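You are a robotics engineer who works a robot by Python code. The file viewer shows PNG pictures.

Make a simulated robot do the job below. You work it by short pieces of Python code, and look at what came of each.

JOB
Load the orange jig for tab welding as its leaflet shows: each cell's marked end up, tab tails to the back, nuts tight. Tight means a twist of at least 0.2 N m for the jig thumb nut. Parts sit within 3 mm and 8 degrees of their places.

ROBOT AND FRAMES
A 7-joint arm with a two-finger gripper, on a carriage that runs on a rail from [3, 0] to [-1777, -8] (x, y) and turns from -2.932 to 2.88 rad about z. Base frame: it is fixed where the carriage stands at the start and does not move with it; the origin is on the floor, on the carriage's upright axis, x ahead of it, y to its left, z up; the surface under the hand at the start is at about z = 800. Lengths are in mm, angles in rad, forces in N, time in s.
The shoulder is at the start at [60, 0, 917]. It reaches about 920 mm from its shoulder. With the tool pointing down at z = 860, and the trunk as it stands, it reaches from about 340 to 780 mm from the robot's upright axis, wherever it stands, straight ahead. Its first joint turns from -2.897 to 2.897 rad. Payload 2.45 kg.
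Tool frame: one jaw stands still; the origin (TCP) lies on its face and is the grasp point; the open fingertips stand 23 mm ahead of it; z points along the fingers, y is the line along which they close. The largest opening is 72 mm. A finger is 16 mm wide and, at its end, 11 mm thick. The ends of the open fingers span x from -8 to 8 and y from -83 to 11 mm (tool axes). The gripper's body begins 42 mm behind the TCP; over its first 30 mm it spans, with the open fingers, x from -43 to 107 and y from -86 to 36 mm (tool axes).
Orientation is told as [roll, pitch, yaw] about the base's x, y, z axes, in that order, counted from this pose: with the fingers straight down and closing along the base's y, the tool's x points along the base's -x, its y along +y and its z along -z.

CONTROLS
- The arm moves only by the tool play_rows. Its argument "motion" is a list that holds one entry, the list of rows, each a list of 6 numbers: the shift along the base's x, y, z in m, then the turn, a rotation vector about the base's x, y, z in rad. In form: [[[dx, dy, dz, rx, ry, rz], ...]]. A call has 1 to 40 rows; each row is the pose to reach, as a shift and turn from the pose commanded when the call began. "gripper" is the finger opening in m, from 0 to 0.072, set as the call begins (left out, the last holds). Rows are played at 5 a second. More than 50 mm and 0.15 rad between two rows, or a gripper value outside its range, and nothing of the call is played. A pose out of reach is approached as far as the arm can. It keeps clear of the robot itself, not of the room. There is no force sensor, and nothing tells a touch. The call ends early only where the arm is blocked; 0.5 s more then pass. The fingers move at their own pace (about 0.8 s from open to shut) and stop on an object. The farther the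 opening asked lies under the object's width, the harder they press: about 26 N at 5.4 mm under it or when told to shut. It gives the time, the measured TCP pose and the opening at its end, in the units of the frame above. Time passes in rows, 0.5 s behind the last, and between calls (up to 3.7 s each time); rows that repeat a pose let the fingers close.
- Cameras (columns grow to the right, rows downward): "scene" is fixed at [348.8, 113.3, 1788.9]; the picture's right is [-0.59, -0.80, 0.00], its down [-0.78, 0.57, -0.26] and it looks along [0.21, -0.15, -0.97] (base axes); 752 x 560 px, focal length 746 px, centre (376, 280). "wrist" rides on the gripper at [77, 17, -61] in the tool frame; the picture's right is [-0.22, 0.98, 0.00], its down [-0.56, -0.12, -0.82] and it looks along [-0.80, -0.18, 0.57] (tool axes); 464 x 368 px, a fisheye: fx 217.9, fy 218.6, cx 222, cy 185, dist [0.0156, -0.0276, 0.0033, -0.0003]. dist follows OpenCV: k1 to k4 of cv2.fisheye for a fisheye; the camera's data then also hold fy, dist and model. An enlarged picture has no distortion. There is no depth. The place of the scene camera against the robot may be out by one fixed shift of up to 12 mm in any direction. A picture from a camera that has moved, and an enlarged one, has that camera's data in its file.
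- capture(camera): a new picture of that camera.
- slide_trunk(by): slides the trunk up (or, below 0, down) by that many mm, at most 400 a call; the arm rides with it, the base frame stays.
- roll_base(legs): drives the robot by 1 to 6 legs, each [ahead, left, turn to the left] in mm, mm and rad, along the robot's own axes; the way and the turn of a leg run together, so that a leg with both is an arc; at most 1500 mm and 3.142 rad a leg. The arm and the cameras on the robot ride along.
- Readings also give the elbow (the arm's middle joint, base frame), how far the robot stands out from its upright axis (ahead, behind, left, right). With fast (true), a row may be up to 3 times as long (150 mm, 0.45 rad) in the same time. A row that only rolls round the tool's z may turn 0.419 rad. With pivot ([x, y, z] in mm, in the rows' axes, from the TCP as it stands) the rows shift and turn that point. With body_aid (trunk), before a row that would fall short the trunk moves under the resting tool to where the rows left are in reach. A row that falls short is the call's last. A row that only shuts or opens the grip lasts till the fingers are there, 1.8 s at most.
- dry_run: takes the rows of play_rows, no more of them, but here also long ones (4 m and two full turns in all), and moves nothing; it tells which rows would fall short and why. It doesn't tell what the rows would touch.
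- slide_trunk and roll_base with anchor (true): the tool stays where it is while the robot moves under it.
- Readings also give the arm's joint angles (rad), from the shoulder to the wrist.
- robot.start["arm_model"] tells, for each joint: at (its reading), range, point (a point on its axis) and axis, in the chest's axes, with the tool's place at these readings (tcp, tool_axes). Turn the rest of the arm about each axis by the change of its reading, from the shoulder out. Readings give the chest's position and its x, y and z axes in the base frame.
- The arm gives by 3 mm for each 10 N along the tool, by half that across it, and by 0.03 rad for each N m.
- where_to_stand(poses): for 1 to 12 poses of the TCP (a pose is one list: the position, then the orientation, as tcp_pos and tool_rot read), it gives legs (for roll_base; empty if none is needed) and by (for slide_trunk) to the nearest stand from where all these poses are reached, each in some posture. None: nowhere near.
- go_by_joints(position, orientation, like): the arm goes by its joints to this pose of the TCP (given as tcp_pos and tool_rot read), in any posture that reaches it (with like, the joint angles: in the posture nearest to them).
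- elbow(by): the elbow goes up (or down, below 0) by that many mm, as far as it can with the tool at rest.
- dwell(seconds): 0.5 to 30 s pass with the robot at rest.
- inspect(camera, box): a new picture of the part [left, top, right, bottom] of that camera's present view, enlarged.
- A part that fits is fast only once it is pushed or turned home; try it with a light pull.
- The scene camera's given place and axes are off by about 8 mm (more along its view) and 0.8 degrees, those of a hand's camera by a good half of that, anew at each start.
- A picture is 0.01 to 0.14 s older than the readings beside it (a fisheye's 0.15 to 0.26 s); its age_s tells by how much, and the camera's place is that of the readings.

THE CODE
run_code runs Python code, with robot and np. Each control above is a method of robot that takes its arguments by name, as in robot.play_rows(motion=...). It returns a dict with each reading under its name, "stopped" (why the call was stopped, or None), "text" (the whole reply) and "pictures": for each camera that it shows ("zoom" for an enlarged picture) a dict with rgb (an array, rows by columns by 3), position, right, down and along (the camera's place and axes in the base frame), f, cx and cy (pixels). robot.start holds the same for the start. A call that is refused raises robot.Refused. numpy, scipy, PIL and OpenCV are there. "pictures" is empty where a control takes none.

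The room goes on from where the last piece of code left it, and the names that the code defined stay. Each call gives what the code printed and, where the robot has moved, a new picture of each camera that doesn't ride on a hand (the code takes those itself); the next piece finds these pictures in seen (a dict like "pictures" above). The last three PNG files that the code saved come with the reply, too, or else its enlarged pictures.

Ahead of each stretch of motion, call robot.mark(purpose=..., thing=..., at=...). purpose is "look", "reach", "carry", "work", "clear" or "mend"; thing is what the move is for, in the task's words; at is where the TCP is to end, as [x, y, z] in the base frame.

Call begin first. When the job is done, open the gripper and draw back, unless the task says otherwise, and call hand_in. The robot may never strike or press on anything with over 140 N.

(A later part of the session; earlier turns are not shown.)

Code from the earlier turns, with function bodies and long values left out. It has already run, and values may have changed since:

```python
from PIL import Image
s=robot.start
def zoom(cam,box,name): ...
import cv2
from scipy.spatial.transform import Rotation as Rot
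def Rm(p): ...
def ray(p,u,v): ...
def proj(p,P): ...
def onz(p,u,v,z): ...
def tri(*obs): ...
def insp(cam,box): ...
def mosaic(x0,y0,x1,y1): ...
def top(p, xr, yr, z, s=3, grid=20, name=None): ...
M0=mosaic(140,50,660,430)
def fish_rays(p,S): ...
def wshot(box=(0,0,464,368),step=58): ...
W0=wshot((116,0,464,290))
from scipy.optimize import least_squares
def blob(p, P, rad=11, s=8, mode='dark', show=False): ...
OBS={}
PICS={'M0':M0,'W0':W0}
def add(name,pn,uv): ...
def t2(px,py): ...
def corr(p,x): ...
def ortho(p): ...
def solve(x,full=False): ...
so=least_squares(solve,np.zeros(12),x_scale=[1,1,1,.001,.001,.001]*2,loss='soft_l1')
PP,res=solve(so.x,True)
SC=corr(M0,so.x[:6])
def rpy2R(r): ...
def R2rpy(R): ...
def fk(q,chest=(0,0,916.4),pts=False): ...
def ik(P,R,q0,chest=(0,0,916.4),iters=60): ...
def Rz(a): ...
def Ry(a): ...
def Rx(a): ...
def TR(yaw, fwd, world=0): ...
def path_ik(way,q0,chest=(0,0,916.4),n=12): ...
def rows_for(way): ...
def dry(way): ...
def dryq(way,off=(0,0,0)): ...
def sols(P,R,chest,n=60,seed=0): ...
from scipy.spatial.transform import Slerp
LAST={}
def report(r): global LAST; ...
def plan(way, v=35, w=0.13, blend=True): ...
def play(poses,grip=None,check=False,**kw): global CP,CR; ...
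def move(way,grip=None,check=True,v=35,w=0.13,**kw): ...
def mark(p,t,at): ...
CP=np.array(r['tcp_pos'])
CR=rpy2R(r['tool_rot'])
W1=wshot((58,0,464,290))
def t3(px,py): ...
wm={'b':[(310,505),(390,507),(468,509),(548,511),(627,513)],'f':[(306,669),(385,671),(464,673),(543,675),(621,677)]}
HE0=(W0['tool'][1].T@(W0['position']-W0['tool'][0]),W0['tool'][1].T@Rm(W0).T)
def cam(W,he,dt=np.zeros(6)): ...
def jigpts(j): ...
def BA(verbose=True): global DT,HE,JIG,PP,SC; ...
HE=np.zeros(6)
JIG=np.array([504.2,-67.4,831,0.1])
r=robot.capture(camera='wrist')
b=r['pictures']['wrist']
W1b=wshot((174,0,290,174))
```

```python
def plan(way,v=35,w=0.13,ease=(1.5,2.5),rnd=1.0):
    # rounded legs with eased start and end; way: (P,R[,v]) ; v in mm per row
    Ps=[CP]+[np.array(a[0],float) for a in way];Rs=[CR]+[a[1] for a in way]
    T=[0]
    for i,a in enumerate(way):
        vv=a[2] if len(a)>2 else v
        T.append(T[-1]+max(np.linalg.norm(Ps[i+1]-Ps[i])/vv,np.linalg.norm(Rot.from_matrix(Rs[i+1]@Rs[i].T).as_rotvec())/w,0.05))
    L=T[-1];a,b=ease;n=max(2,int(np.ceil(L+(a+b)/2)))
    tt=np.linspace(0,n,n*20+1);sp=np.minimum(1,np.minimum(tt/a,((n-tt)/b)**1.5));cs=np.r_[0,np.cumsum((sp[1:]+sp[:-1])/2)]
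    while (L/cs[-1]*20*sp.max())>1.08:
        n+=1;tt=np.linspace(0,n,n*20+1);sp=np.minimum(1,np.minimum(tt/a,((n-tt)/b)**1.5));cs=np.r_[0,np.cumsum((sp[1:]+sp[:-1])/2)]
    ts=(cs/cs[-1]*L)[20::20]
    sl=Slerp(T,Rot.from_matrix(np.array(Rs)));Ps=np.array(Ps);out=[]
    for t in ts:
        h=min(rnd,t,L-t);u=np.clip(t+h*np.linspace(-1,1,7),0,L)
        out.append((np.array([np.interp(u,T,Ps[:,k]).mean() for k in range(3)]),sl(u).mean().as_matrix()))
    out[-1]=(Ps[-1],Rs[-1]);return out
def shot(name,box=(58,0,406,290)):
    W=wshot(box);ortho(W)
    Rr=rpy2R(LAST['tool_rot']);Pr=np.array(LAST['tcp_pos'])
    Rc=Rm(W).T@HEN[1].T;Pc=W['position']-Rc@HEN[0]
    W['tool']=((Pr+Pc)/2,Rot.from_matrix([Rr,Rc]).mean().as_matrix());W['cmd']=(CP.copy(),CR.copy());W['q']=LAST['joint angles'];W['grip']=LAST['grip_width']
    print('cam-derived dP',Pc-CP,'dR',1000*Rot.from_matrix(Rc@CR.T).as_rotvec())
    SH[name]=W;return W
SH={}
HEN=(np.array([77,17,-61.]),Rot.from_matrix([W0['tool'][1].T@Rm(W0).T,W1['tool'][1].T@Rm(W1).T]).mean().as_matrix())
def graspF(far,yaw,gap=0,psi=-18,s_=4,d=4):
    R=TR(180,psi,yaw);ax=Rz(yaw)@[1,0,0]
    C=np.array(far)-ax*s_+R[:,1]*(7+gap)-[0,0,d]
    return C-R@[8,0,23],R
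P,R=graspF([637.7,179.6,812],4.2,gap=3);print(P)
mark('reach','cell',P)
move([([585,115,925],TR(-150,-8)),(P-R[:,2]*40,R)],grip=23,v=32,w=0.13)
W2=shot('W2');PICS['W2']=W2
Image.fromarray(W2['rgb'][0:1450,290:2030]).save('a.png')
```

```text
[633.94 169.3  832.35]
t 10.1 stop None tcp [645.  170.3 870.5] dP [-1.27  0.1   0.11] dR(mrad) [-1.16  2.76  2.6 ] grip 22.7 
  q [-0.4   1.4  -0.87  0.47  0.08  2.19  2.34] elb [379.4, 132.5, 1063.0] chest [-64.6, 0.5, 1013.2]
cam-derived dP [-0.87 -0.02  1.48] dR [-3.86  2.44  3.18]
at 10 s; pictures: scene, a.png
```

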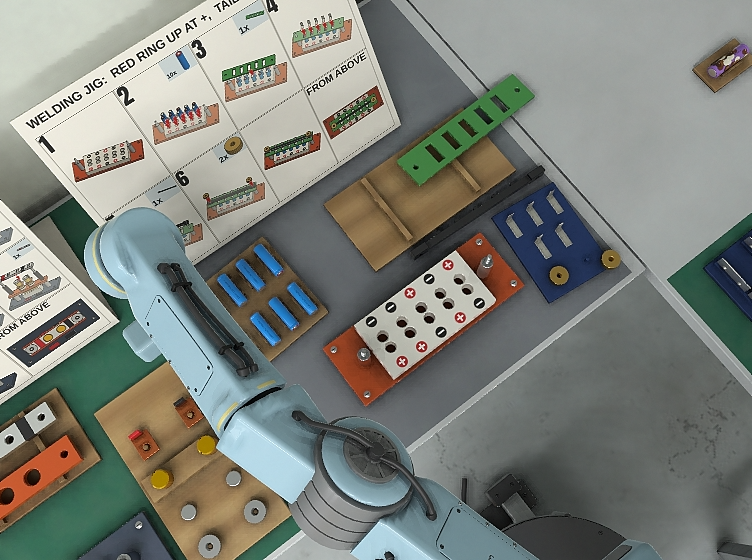

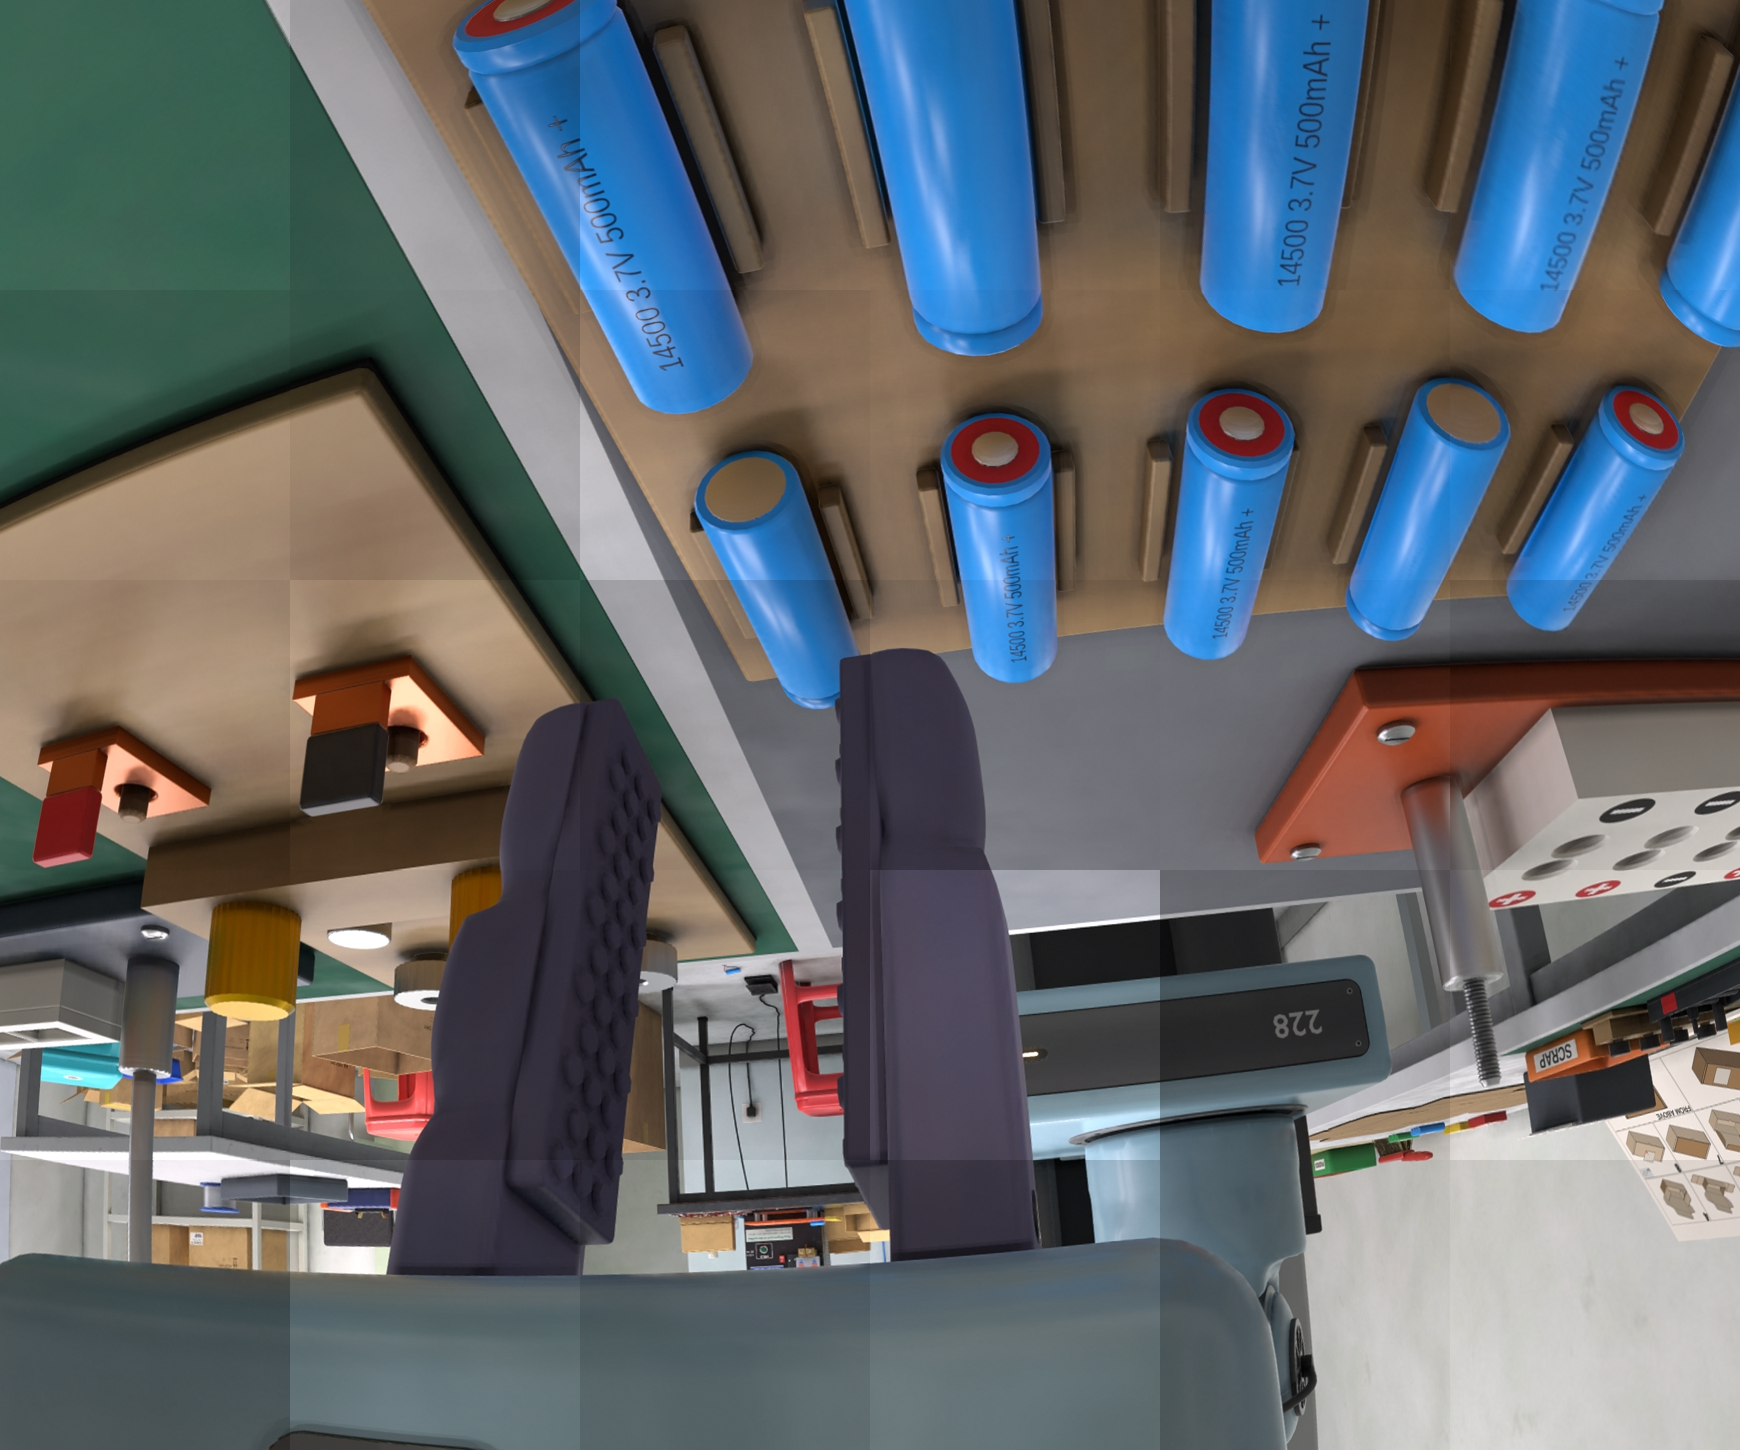

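```python
def a2(x,y): return np.array([x+290,y],float)
def crop(W,c,h=100,k=4):
    x,y=int(c[0]),int(c[1]);im=cv2.getRectSubPix(W['rgb'],(2*h+1,2*h+1),(x,y))
    return cv2.resize(im,None,fx=k,fy=k,interpolation=cv2.INTER_CUBIC)
del OBS['t0t']['W1']
c2=cam(W2,HE)
for n,q in {'mb0':(1628,811),'mf0':(1512,899),'mf1':(1597,889),'mf2':(1675,880)}.items():
    P=onz(c2,*a2(*q),831.5);uv,d,P=blob(c2,P,rad=10);print(n,P,d,uv-a2(*q));add(n,'W2',uv)
add('sc0','W2',a2(1396,735));add('sc2','W2',a2(1307,853));add('studL','W2',a2(1490,1081))
W1b=cam(W1,HE)
im=top(c2,(570,720),(20,210),812,s=6,grid=10,name='a')
# fingers at 72 and 23 mm
A=np.hstack([W1['rgb'][740:1300,330:700],W1['rgb'][620:1180,1080:1450],W2['rgb'][660:1220,680:1050]])
Image.fromarray(cv2.resize(np.clip(A.astype(float)*1.7,0,255).astype(np.uint8),None,fx=1.7,fy=1.7,interpolation=cv2.INTER_CUBIC)).save('b.png')
Image.fromarray(crop(W2,a2(1480,1020),90,4)).save('c.png')
```

```text
mb0 [529.77  -5.98 831.5 ] 15.088775500117837 [-1.06 -0.5 ]
mf0 [461.22  -5.56 831.5 ] 16.772783200256644 [-6.03  1.25]
mf1 [462.63 -39.2  831.5 ] 15.269642812771577 [ 0.67 -0.53]
mf2 [462.99 -71.39 831.5 ] 14.897703451930035 [-0.36 -0.88]
at 10 s; pictures: a.png, b.png, c.png
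```

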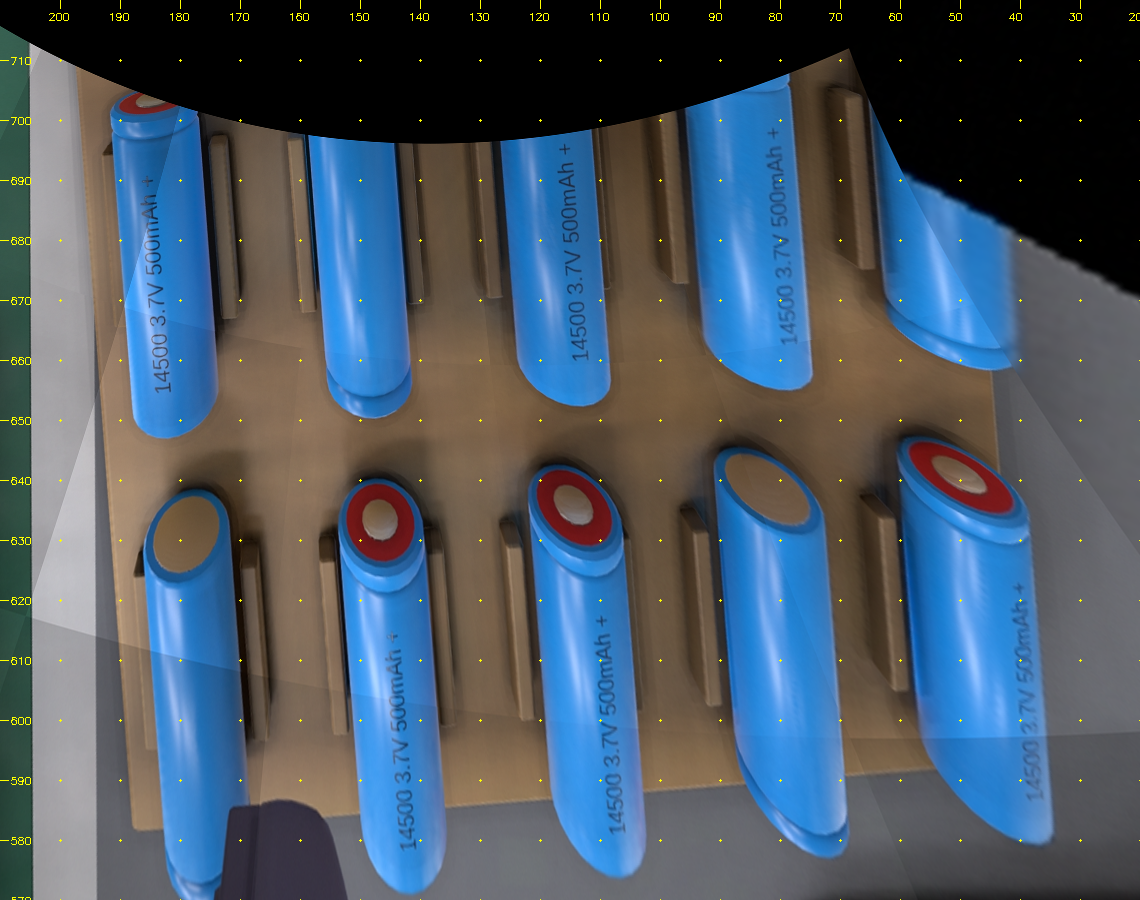

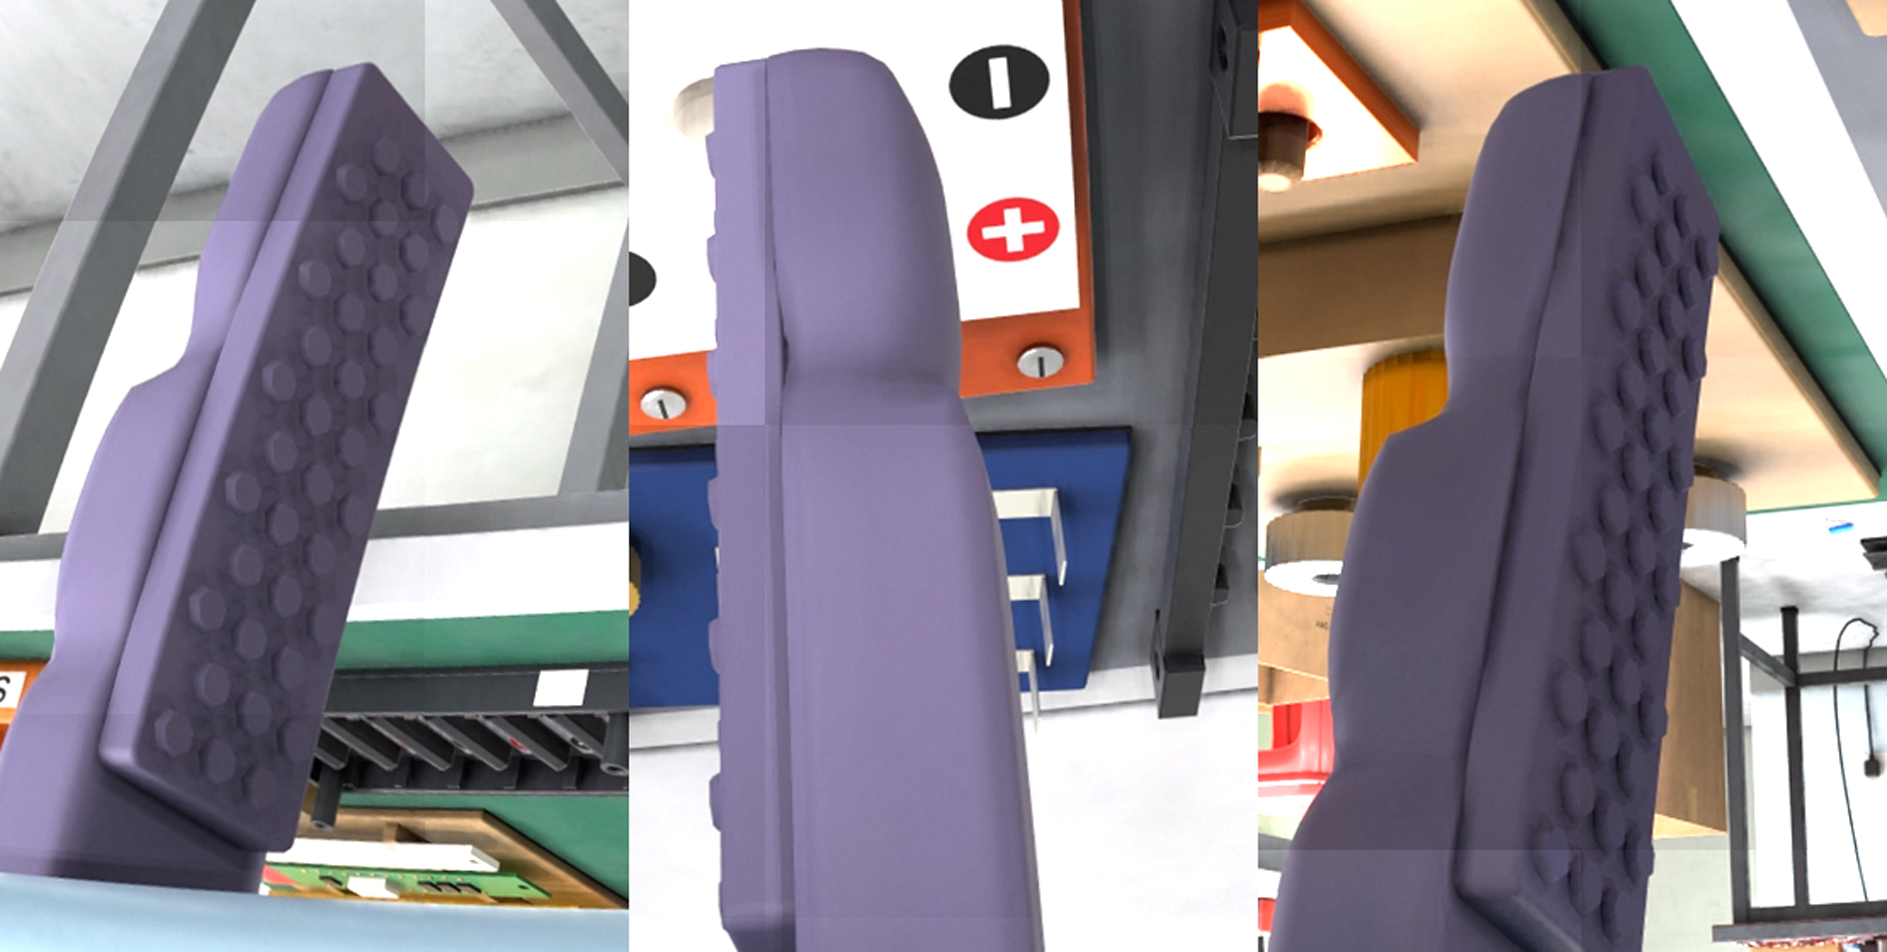

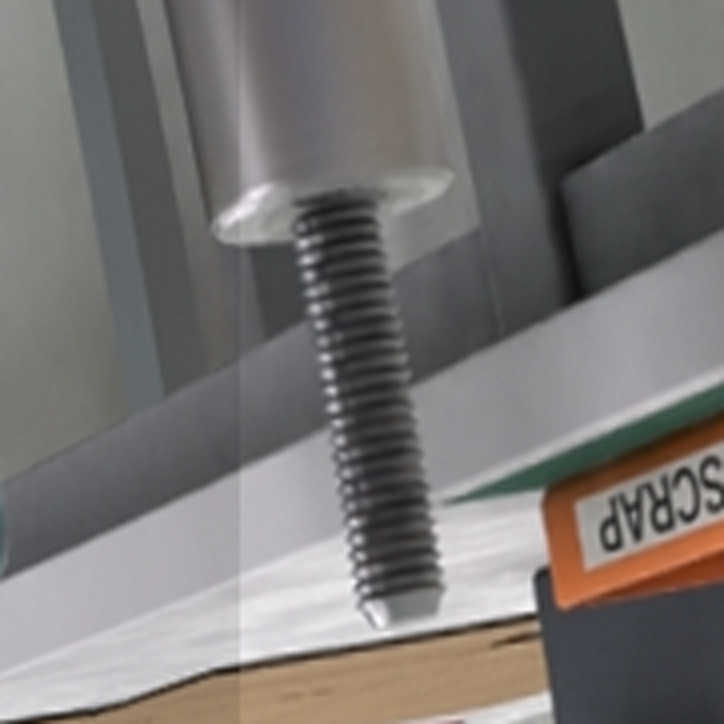

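```python
f72=lambda x,y:np.array([330+(x+.5)/1.7-.5,740+(y+.5)/1.7-.5])
ffx=lambda x,y:np.array([1080+(x-629+.5)/1.7-.5,620+(y+.5)/1.7-.5])
f23=lambda x,y:np.array([680+(x-1258+.5)/1.7-.5,660+(y+.5)/1.7-.5])
n72=[(350,181),(314,276),(279,380),(241,493),(207,610),(172,738)];n23=[(1645,203),(1628,305),(1606,423),(1588,555),(1570,700),(1548,858)]
def toolcam(he):
    return cam(dict(W2,tool=(np.zeros(3),np.eye(3))),he)
def fingres(he,e):
    # e: nub x, nub z0, dz, pad base z, pad face y offset
    c=toolcam(he);r=[];yo=e[4]
    for w,f,nn in((72,f72,n72),(23,f23,n23)):
        for k,q in enumerate(nn): r.append(proj(c,[e[0],-w+0.45-yo,e[1]-k*e[2]])-f(*q))
    for P,uv in[([7.7,-72-yo,22.7],f72(372,65)),([-7.7,-72-yo,22.7],f72(474,188)),([7.7,-72-yo,e[3]],f72(133,765)),([-7.7,-72-yo,e[3]],f72(293,850)),([7.7,-23-yo,22.7],f23(1645,68)),([-7.7,-23-yo,22.7],f23(1719,222)),([7.7,-23-yo,e[3]],f23(1490,892)),([7.7,yo,22.7],ffx(715,67)),([7.7,yo,e[3]],ffx(721,925))]:
        r.append((proj(c,P)-uv)/1.5)
    return np.r_[np.ravel(r),(e[4]-0.2)/0.15]
o=least_squares(lambda x:np.r_[fingres(x[:6],x[6:])/1.5,x[:3]/5,x[3:6]/.015],np.r_[np.zeros(6),5,17,7,-23,0],x_scale='jac')
sd=np.sqrt(np.diag(np.linalg.inv(o.jac.T@o.jac)))
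print('cam in tool',HE0[0]+o.x[:3],o.x[3:6]*1000,o.x[6:],'sd',sd[:3],sd[3:6]*1000);print(fingres(o.x[:6],o.x[6:]))
FE=o.x[6:].copy()
```

```text
cam in tool [ 79.27  15.25 -61.02] [7.25 1.42 1.11] [  5.13  13.61   8.38 -31.03   0.62] sd [0.44 0.28 0.8 ] [2.46 4.23 3.75]
[ 1.17  0.11  1.09  1.16  0.16  1.08  1.02 -0.12 -0.12  0.39  0.06 -1.75 -0.4  -3.25 -1.12  0.47  0.57  1.38 -0.51  1.09 -1.84  0.41 -0.81 -0.72 -1.95 -0.98
  0.51  1.24 -1.93 -2.18 -1.73  1.71 -1.07 -1.45  0.98  1.1   7.07 -0.58  0.15 -0.55 -1.11  1.19  2.82]
at 10 s; pictures: none, as the robot has not moved
```

```python
add('mf0','W2',a2(1512,898.5))
SIG={'W1':np.array([3,3,2,.005,.005,.02])}
def BA(verbose=True):
    global HE,JIG,SC,PP,DT,FE
    wn=[k for k in PICS if k[0]=='W'];fn=[n for n in OBS if n[0]!='m' and len(OBS[n])>1]
    cams0={k:(cam(PICS[k],HE) if k[0]=='W' else SC) for k in PICS}
    X0=[tri(*[(cams0[k],*uv) for k,uv in OBS[n].items()])[0] for n in fn]
    x0=np.r_[HE,so.x[:6],JIG,np.zeros(6*len(wn)),np.ravel(X0),FE]
    sg_t=np.array([SIG.get(k,np.array([.6,.6,.6,.002,.002,.002])) for k in wn])
    def f(x,full=False):
        he=x[:6];sc=x[6:12];j=x[12:16];dt=x[16:16+6*len(wn)].reshape(-1,6);X=x[16+6*len(wn):-5].reshape(-1,3)
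        pts=jigpts(j);pts.update(dict(zip(fn,X)));res=[];rep={}
        for k in PICS:
            c=cam(PICS[k],he,dt[wn.index(k)]) if k[0]=='W' else corr(M0,sc)
            ns=[n for n in pts if k in OBS.get(n,{})]
            e=proj(c,np.array([pts[n] for n in ns]))-np.array([OBS[n][k] for n in ns])
            sg=np.array([0.5 if n[0]=='m' else 2 for n in ns])[:,None]
            res.append((e/sg).ravel());rep[k]=dict(zip(ns,e))
        res+=[he[:3]/3,he[3:]/.008,sc[:3]/10,sc[3:]/.014,(dt/sg_t).ravel(),fingres(he,x[-5:])/1.5]
        return (pts,rep,dt) if full else np.concatenate(res)
    o=least_squares(f,x0,x_scale='jac',loss='soft_l1',f_scale=1.5,max_nfev=40)
    HE=o.x[:6];JIG=o.x[12:16];SC=corr(M0,o.x[6:12]);so.x[:6]=o.x[6:12];PP,rep,dt=f(o.x,True);DT=dict(zip(wn,dt));FE=o.x[-5:]
    cov=np.linalg.inv(o.jac.T@o.jac);sd=np.sqrt(np.diag(cov))
    print('cam',HE0[0]+HE[:3],HE[3:]*1000,'sd',sd[:3],sd[3:6]*1000,'\nJIG',JIG,sd[12:16],'FE',FE)
    for k in rep:
        print(k,'rms marks',np.sqrt(np.mean([e@e for n,e in rep[k].items() if n[0]=='m'] or [0])).round(2),'dt',(DT[k]*[1,1,1,1e3,1e3,1e3] if k in DT else ''),'big',{n:e.round(1).tolist() for n,e in rep[k].items() if np.linalg.norm(e)>4})
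    if verbose:
        print({n:PP[n].round(1).tolist() for n in fn})
BA()
def rays(p,uv):
    uv=np.asarray(uv,float)
    if p.get('model')=='fisheye':
        x=(uv[:,0]-p['cx'])/p['f'];y=(uv[:,1]-p['cy'])/p['fy'];rd=np.hypot(x,y);th=rd.copy();k=p['dist']
        for _ in range(10): th=rd/(1+k[0]*th**2+k[1]*th**4+k[2]*th**6+k[3]*th**8)
        d=np.stack([np.sin(th)*x/rd,np.sin(th)*y/rd,np.cos(th)],1)
    else: d=np.stack([(uv[:,0]-p['cx'])/p['f'],(uv[:,1]-p['cy'])/p['f'],np.ones(len(uv))],1)
    d=d@Rm(p);return d/np.linalg.norm(d,axis=1)[:,None]
def blue_edges(p,C,ax,L=50,pad=25):
    e=proj(p,np.array([C+ax*L/2*a+np.array(b)*9 for a in(-1,1) for b in[(1,0,0),(-1,0,0),(0,1,0),(0,-1,0),(0,0,1),(0,0,-1)]]))
    H,Wd=p['rgb'].shape[:2]
    x0,y0=np.maximum(e.min(0)-pad,0).astype(int);x1,y1=np.minimum(e.max(0)+pad,[Wd,H]).astype(int)
    im=p['rgb'][y0:y1,x0:x1].astype(np.float32);b=cv2.GaussianBlur(im[...,2]-im[...,0],(0,0),0.8)
    loc=cv2.dilate(b,np.ones((9,9)));lo=cv2.erode(b,np.ones((9,9)))
    m=((b>(loc+lo)/2)&(loc-lo>35)&(loc>55))|(b>75)&(loc-lo<=35)|(lo>55)
    m=cv2.resize((m*255).astype(np.uint8),None,fx=1,fy=1)
    cs,_=cv2.findContours(m,cv2.RETR_EXTERNAL,cv2.CHAIN_APPROX_NONE)
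    pts=np.vstack([c[:,0] for c in cs if len(c)>80]).astype(int)
    pts=pts[(pts[:,0]>2)&(pts[:,1]>2)&(pts[:,0]<x1-x0-3)&(pts[:,1]<y1-y0-3)]
    gx=cv2.Sobel(b,cv2.CV_32F,1,0)/8;gy=cv2.Sobel(b,cv2.CV_32F,0,1)/8
    g=np.stack([gx[pts[:,1],pts[:,0]],gy[pts[:,1],pts[:,0]]],1);gn=np.linalg.norm(g,axis=1)+1e-6
    dv=((loc+lo)/2-b)[pts[:,1],pts[:,0]]/gn
    q=pts+g/gn[:,None]*np.clip(dv,-1.5,1.5)[:,None]
    return (q+[x0,y0])[gn>5]
def cyl_sd(o,d,C,ax,r=7,L=50,fil=0.6):
    t0=(C-o)@d.T;ts=t0[:,None]+np.linspace(-30,30,61)[None]
    def sdf(ts):
        X=o+d[:,None]*ts[...,None]-C;a=X@ax;rr=np.sqrt(np.maximum((X*X).sum(-1)-a*a,0))
        u=rr-(r-fil);v=np.abs(a)-(L/2-fil);return np.minimum(np.maximum(u,v),0)+np.hypot(np.maximum(u,0),np.maximum(v,0))-fil
    for h in(1,.1):
        v=sdf(ts);tb=ts[np.arange(len(d)),v.argmin(1)];ts=tb[:,None]+np.linspace(-h,h,21)[None]
    return sdf(ts).min(1)
def fit_lying(views,C,yaw,free_r=False,zfix=None):
    x=np.r_[C,yaw,7,50.]
    E=[(p,rays(p,blue_edges(p,np.array(C),Rz(yaw)@[1,0,0])[::3])) for p in views]
    for th in(3,1.0,0.4):
        S=[(p,d[np.abs(cyl_sd(p['position'],d,x[:3],Rz(x[3])@[1,0,0],x[4],x[5]))<th]) for p,d in E]
        def f(y): return np.concatenate([cyl_sd(p['position'],d,y[:3],Rz(y[3])@[1,0,0],y[4],y[5]) for p,d in S]+[[(y[4]-7)*(0.1 if free_r else 100),(y[5]-CL)*(0.1 if free_r else 100),0 if zfix is None else (y[2]-zfix)*100]])
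        x=least_squares(f,x,loss='soft_l1',f_scale=.1,diff_step=None,x_scale=[1,1,1,1,1,1]).x
    return x,[len(d) for p,d in S],np.median(np.abs(f(x)))
CL=50
c2=cam(W2,HE,DT['W2']);c0=cam(W0,HE,DT['W0'])
for i in range(5):
    C=np.array([613+2.35*i,177.7-31.9*i,812]);print(i,fit_lying([c2,SC],C,4.2,True),fit_lying([c2],C,4.2))
```

```text
cam [ 80.19  14.7  -61.98] [ 3.04  2.18 -5.53] sd [0.26 0.16 0.34] [1.23 1.86 1.63] 
JIG [499.93 -67.49 831.75   0.32] [0.6  0.55 0.6  0.11] FE [  5.44  13.31   8.43 -31.47   0.61]
M0 rms marks 0.2 dt  big {}
W0 rms marks 0.18 dt [-0.08  0.19 -0.12  0.48  0.73  0.73] big {}
W1 rms marks 0.21 dt [-1.44 -2.04 -0.07 -6.31  4.83 23.74] big {}
W2 rms marks 0.18 dt [ 0.12 -0.09  0.13 -0.01 -0.19 -0.08] big {}
{'sc0': [536.2, 56.8, 811.1], 'sc1': [537.6, -191.2, 811.1], 'sc2': [462.1, 56.3, 811.2], 'sc3': [463.5, -191.6, 811.2], 'phL': [673.7, -185.4, 825.1], 'phR': [687.7, -384.1, 805.9], 'pcFL': [696.7, -168.8, 825.8], 'studR': [500.5, -167.6, 884.4], 'postR': [500.3, -167.6, 860.5], 'nut1': [434.4, -244.6, 819.6], 't0n': [511.5, -238.4, 805.5], 't0t': [539.5, -241.9, 824.9], 't2n': [503.0, -315.3, 806.4], 't2t': [531.3, -317.7, 825.2], 'blueFL': [556.3, -229.7, 803.3], 'barRn': [563.6, -329.8, 817.5], 'barRf': [572.5, -330.0, 817.4], 'woodNR': [591.1, -303.4, 803.6], 'B4n': [664.9, 53.6, 812.9], 'B1n': [657.9, 149.0, 812.7], 'F3n': [590.8, 80.0, 812.7], 'F4n': [593.0, 48.2, 812.5], 'F1n': [585.6, 143.9, 812.8], 'studL': [499.6, 32.9, 884.4], 'postL': [499.4, 32.7, 859.9], 'trFR': [725.9, 42.2, 805.1], 'trNR': [583.6, 31.9, 804.6], 'railL': [596.9, -118.3, 814.3], 'nut2': [409.9, -315.6, 819.3]}
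0 (array([611.68, 177.79, 816.5 ,   4.35,   6.75,  52.85]), [165, 118], np.float64(0.08832550592307431)) (array([607.5 , 178.93, 811.56,   4.15,   7.  ,  50.  ]), [184], np.float64(0.039034428990161296))
1 (array([610.47, 146.57, 812.3 ,   4.35,   6.99,  49.36]), [210, 13], np.float64(0.031537578071169525)) (array([609.56, 146.46, 811.69,   4.36,   7.  ,  50.  ]), [210], np.float64(0.036251106815426426))
2 (array([611.14, 113.72, 811.04,   4.31,   7.04,  50.29]), [210, 109], np.float64(0.05205203729999053)) (array([612.09, 114.11, 811.75,   4.34,   7.  ,  50.  ]), [210], np.float64(0.043565023305430994))
3 (array([615.38,  81.94, 811.84,   4.3 ,   7.  ,  49.85]), [200, 130], np.float64(0.05869077424854241)) (array([615.2 ,  81.91, 811.78,   4.38,   7.  ,  50.  ]), [200], np.float64(0.05395542425736599))
4 (array([617.62,  49.96, 812.06,   4.24,   6.95,  49.52]), [174, 135], np.float64(0.0630102193309745)) (array([617.36,  49.72, 811.82,   4.36,   7.  ,  50.  ]), [175], np.float64(0.05659594958712966))
at 10 s; pictures: none, as the robot has not moved
```

```python
def actual(W,dt=np.zeros(6)):
    P,R=W['tool'];return P+dt[:3],Rot.from_rotvec(dt[3:]).as_matrix()@R
def offs(W,Pa,Ra):
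    Pc,Rc=W['cmd'];return Pa-Pc,Ra@Rc.T
def cmdfor(P,R,off): return P-off[0],off[1].T@R
OFF=offs(W2,*actual(W2,DT['W2']));print(OFF[0],Rot.from_matrix(OFF[1]).as_rotvec()*1000)
CELL={}
for i in range(5):
    x,n,e=fit_lying([c2],np.array([607.6+2.43*i,178.8-32.1*i,811.8]),4.35,zfix=811.8);CELL[f'F{i}']=x[:4];print(x,n,e)
def farend(k): c=CELL[k];return c[:3]+Rz(c[3])@[25,0,0]
k='F0'
P,R=cmdfor(*graspF(farend(k),CELL[k][3],gap=0.3),OFF)
mark('reach','cell',P)
move([(P-R[:,2]*12+R[:,1]*2,R,18),(P,R,8)])
play([(CP,CR)],grip=8)
G0=shot('G0',(116,0,348,232))
Image.fromarray(G0['rgb'][200:1160,580:1740]).save('a.png')
```

```text
[-0.95 -0.05  0.93] [-2.52  2.41  2.81]
[607.77 178.88 811.8    4.17   7.    50.  ] [184] 0.040155830479732924
[609.69 146.48 811.8    4.36   7.    50.  ] [210] 0.038695738062411444
[612.15 114.13 811.8    4.34   7.    50.  ] [210] 0.04246918576987613
[615.22  81.93 811.8    4.38   7.    50.  ] [200] 0.053853155891236626
[617.33  49.7  811.8    4.36   7.    50.  ] [174] 0.05655541053452284
t 11.3 stop None tcp [630.5 172.3 832.4] dP [ 0.8  -0.84  1.18] dR(mrad) [-1.69  4.32 -1.64] grip 22.7 
  q [-0.48  1.38 -0.86  0.68  0.19  1.98  2.38] elb [364.3, 160.7, 1064.6] chest [-64.5, 0.4, 1013.2]
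t 12.4 stop None tcp [630.5 172.5 832.4] dP [ 0.8  -0.64  1.18] dR(mrad) [-1.69  4.32 -1.64] grip 12.9 
  q [-0.48  1.38 -0.86  0.68  0.19  1.98  2.38] elb [364.3, 160.7, 1064.6] chest [-64.5, 0.3, 1013.2]
cam-derived dP [3.02 0.25 2.04] dR [-4.83  4.65 -3.63]
at 12 s; pictures: scene, a.png
```

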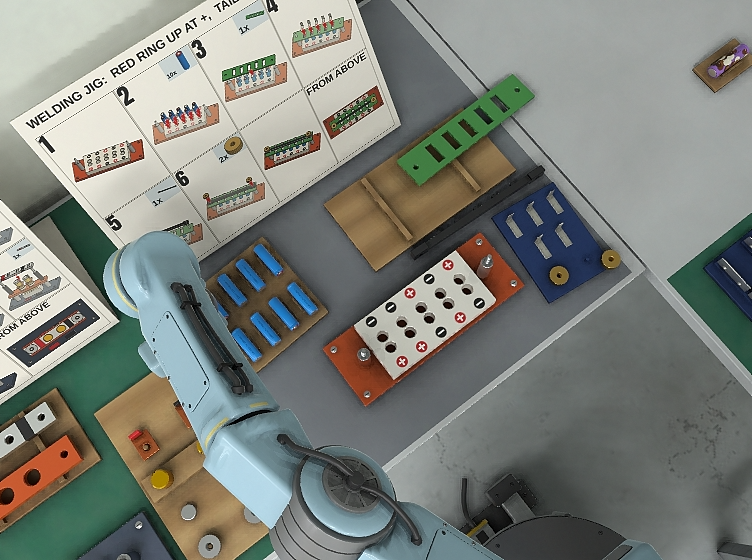

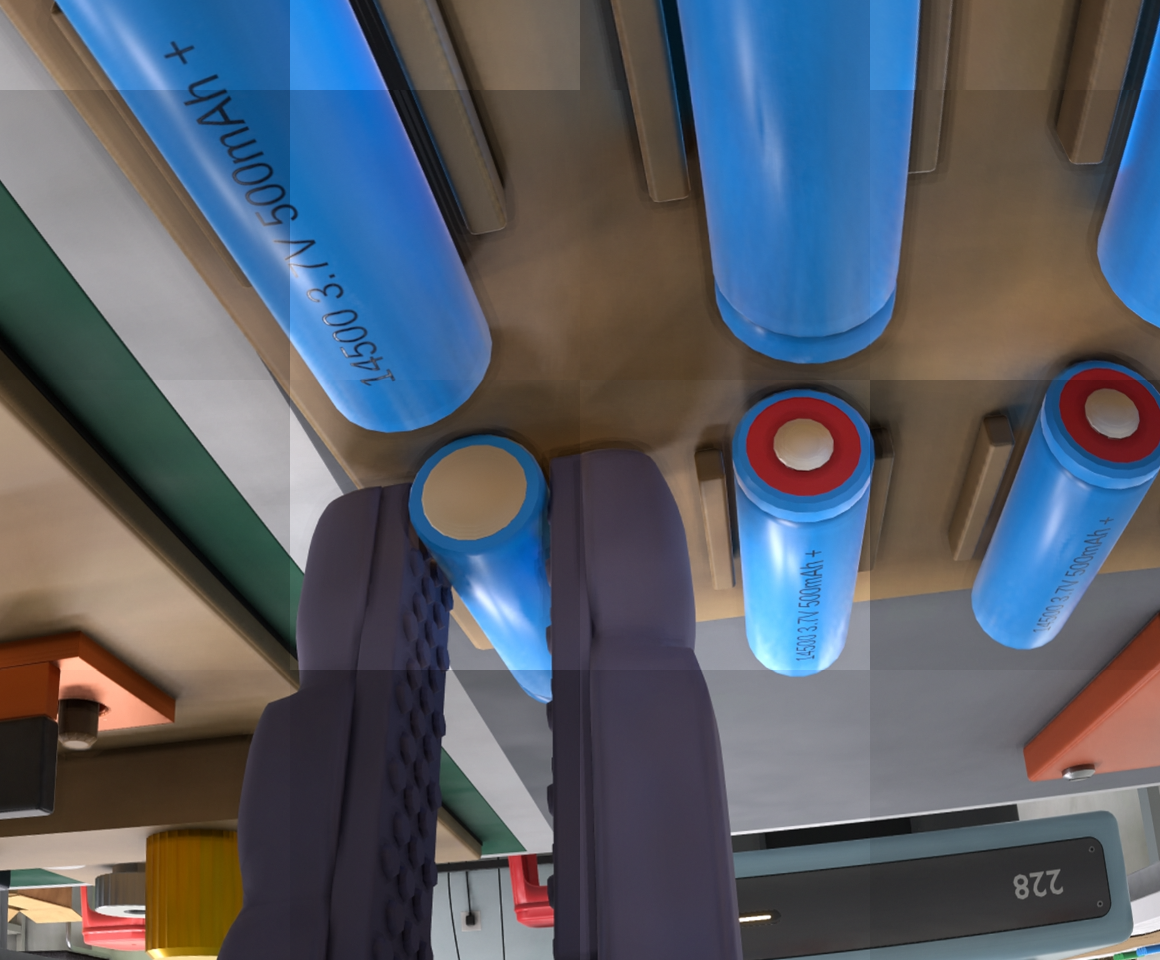

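```python
def hitbox(o,d,lo,hi):
    t1=(np.array(lo)-o)/d;t2=(np.array(hi)-o)/d
    tn=np.minimum(t1,t2).max(1);tf=np.maximum(t1,t2).min(1);return np.where(tn<tf,tn,np.inf)
def tcam(W): return cam(dict(W,tool=(np.zeros(3),np.eye(3))),HE)
def udir(a,b): 
    u=np.array([np.cos(np.radians(a)),np.radians(b),np.sin(np.radians(a))]);return u/np.linalg.norm(u)
def fit_held(W,T0,a0,show=None,prior=(2,2)):
    # T: centre of the cell's top end in the tool frame; u: up direction in the tool frame
    c=tcam(W);w=W['grip'];x=np.r_[T0,a0,0.];u=udir(a0,0)
    uv=blue_edges(c,np.array(T0)-25*u,u)[::2];d=rays(c,uv);o=c['position']
    k=~np.isfinite(hitbox(o,d,[-8.6,-0.3,-32],[8.6,13,23.6]))
    k&=~(hitbox(o,d,[-8.6,-w-13,-32],[8.6,-w+.3,23.6])<np.abs(((np.array(T0)-25*u)-o)@d.T)-22)
    uv=uv[k];d=d[k]
    sd=lambda y,d:cyl_sd(o,d,y[:3]-CL/2*udir(y[3],y[4]),udir(y[3],y[4]),7,CL)
    for th in(2.5,1.0,0.35):
        k=np.abs(sd(x,d))<th
        f=lambda y:np.r_[sd(y,d[k])/0.25,(y[1]+w/2)/0.4,y[4]/0.6,(y[0]-T0[0])/prior[0],(y[2]-T0[2])/prior[0],(y[3]-a0)/prior[1]]
        r=least_squares(f,x,loss='soft_l1',f_scale=.5);x=r.x
    s_=np.sqrt(np.diag(np.linalg.inv(r.jac.T@r.jac)))
    print('held',x,'sd',s_,'n',k.sum(),'med',np.median(np.abs(sd(x,d[k]))).round(3))
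    if show:
        im=W['rgb'].copy()
        for q in uv[k]: cv2.circle(im,(int(round(q[0])),int(round(q[1]))),1,(255,255,0),-1)
        W['dbg']=im
    return x[:3],udir(x[3],x[4])
CL=50
Pn,Rn=graspF(farend('F0'),CELL['F0'][3],gap=-0.55);TF=Rn.T@(farend('F0')-Pn);un=Rn.T@Rz(CELL['F0'][3])@[1,0,0];AF=np.degrees(np.arctan2(un[2],un[0]));print(TF,un,AF)
Th,uh=fit_held(G0,TF,AF,show=True)
Image.fromarray(G0['dbg'][500:1000,900:1300]).resize((800,1000)).save('a.png')
def hole(row,i): return JIG[:3]+Rz(JIG[3])@np.array([9 if row=='b' else -9,64-32*i,0.])
def placepose(H,T,u,Rn,hgt):
    # cell upright with its lower end hgt above the holder's top
    v=Rn@u;ax=np.cross(v,[0,0,1]);R=Rot.from_rotvec(ax/max(np.linalg.norm(ax),1e-9)*np.arccos(np.clip(v[2],-1,1))).as_matrix()@Rn
    return H+[0,0,hgt+CL]-R@T,R
Ph,Rh=placepose(hole('f',4),Th,uh,TR(180,72,JIG[3]),8);print(Ph)
def carryF(Ph,Rh,lean,ym=0.5):
    up=CP+[-6,-2,45]
    mid=np.array([545,up[1]+(Ph[1]-up[1])*ym,950])
    return [(up,CR,22),(mid,Rx(lean)@TR(180,30)),(Ph+[0,0,25],Rh),(Ph,Rh,15)]
for lean in(-30,-20,-10,0,10,20,30):
    pl=plan(carryF(Ph,Rh,lean));print(lean,len(pl),dryq(pl))
top(cam(W1,HE,DT['W1']),(480,520),(-80,10),JIG[2],s=16,grid=5,name='b');
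```

```text
[10.57 -6.45 17.96] [ 0.95 -0.   -0.31] -18.0
held [  8.29  -7.1   18.96 -18.1   -0.  ] sd [0.44 0.18 0.57 0.36 0.21] n 176 med 0.021
[ 470.72 -138.75  887.76]
-30 21 every row is in reach
-20 19 every row is in reach
-10 19 every row is in reach
0 18 every row is in reach
10 19 every row is in reach
20 19 every row is in reach
30 21 every row is in reach
at 12 s; pictures: scene, a.png, b.png
```

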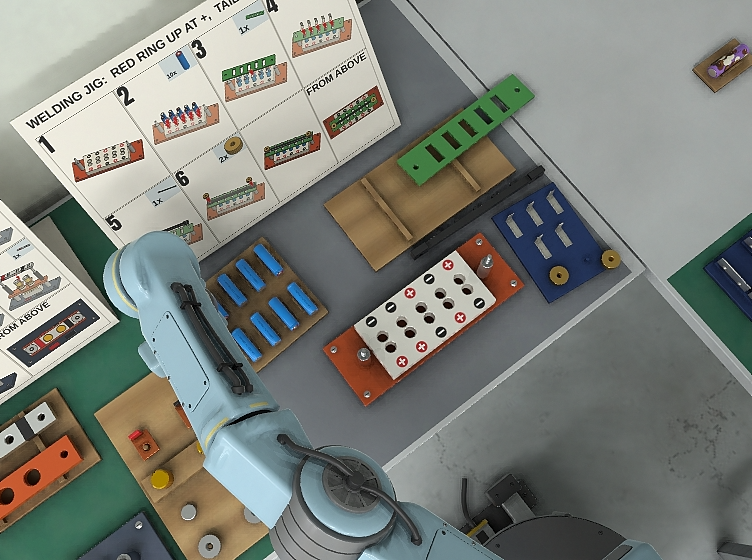

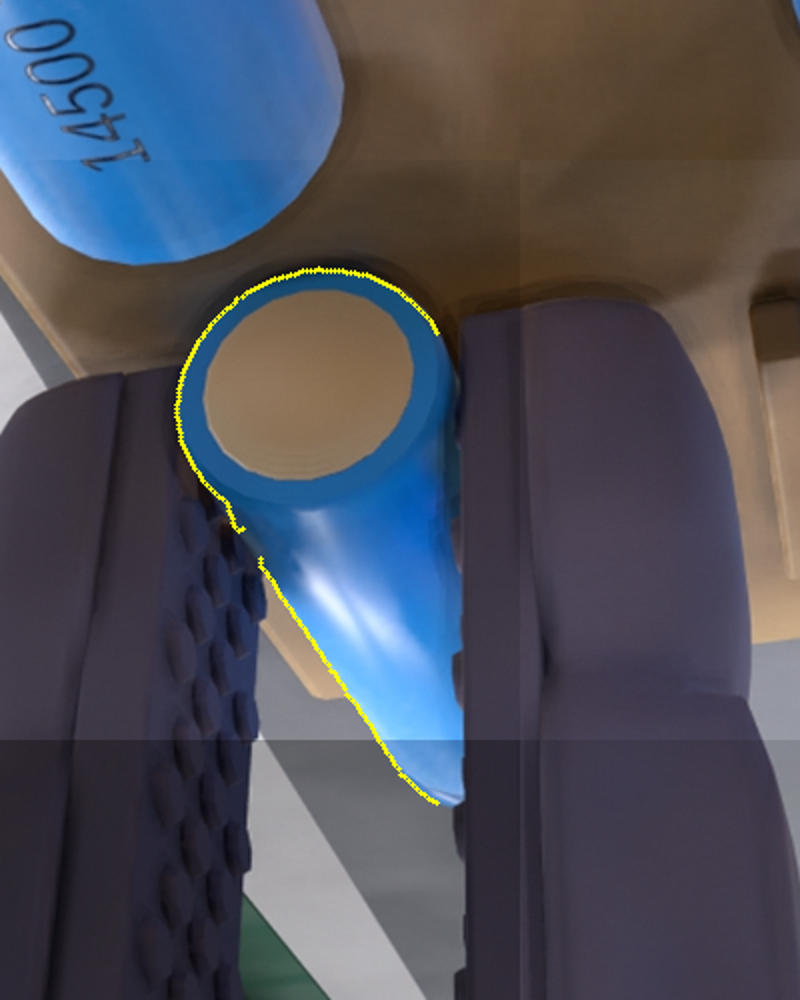

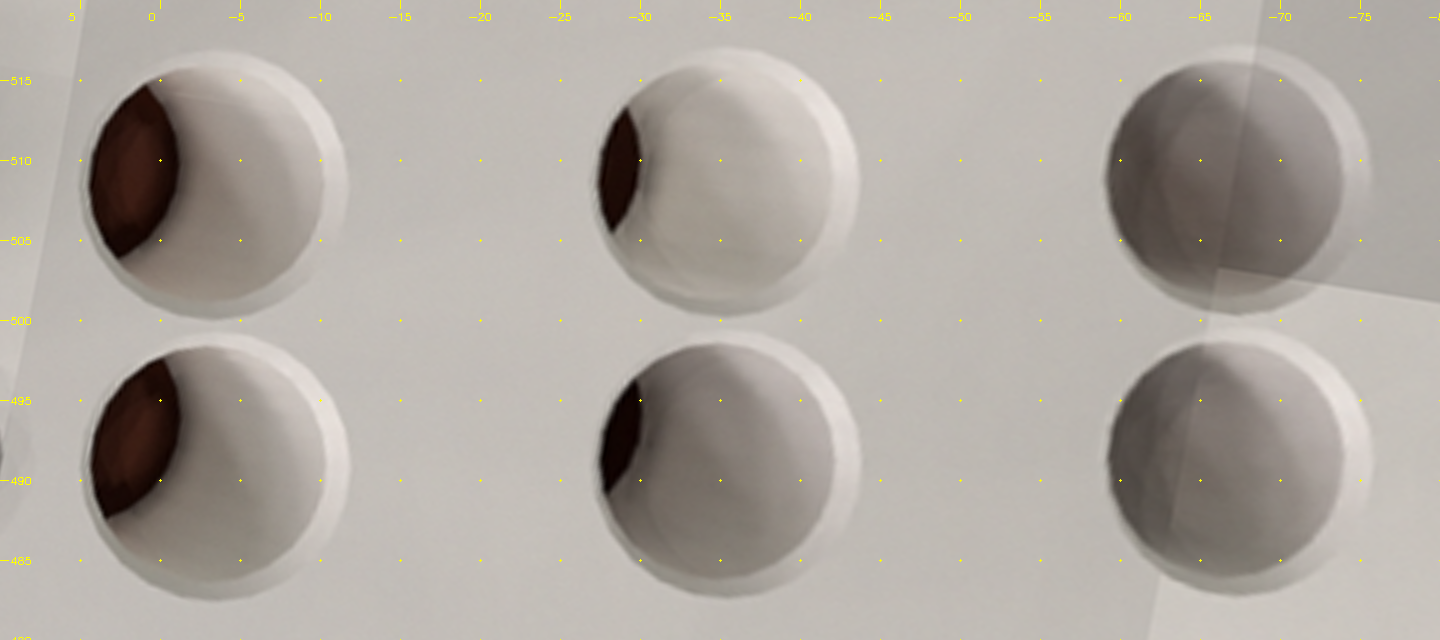

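```python
def hole(row,i): return JIG[:3]+Rz(JIG[3])@np.array([8.75 if row=='b' else -8.75,64-32*i,0.])
def cmdcam(W,off=None):
    P,R=W['cmd']
    if off is not None: P,R=P+off[0],off[1]@R
    return cam(dict(W,tool=(P,R)),HE)
cg=cmdcam(G0,OFF)
for k in('F0','F1','F2'):
    x,n,e=fit_lying([cg],CELL[k][:3],CELL[k][3]);print(k,x[:4]-CELL[k],n,e)
Ph,Rh=placepose(hole('f',4),Th,uh,TR(180,72,JIG[3]),8)
mark('carry','cell',Ph-[0,0,31])
move(carryF(Ph,Rh,0))
H0=shot('H0',(58,0,406,232))
Image.fromarray(H0['rgb'][0:1160,290:2030]).save('a.png')
```

```text
F0 [-2.68 -0.35 -0.41  0.02] [132] 0.02788225768357544
F1 [-1.84 -1.14 -0.08  0.19] [228] 0.045617758598844316
F2 [-1.84 -1.18 -0.17  0.27] [212] 0.045337098416407096
t 16.4 stop None tcp [ 470.5 -137.8  887. ] dP [-0.47  0.95 -0.76] dR(mrad) [-3.45  0.87 -2.4 ] grip 12.9 
  q [-0.31  1.13 -0.92  2.41  2.1   2.04  0.04] elb [363.4, 87.6, 1168.5] chest [-65.4, 0.4, 1017.2]
cam-derived dP [ 1.45  0.6  -2.44] dR [-4.84 -1.25 -2.76]
at 16 s; pictures: scene, a.png
```

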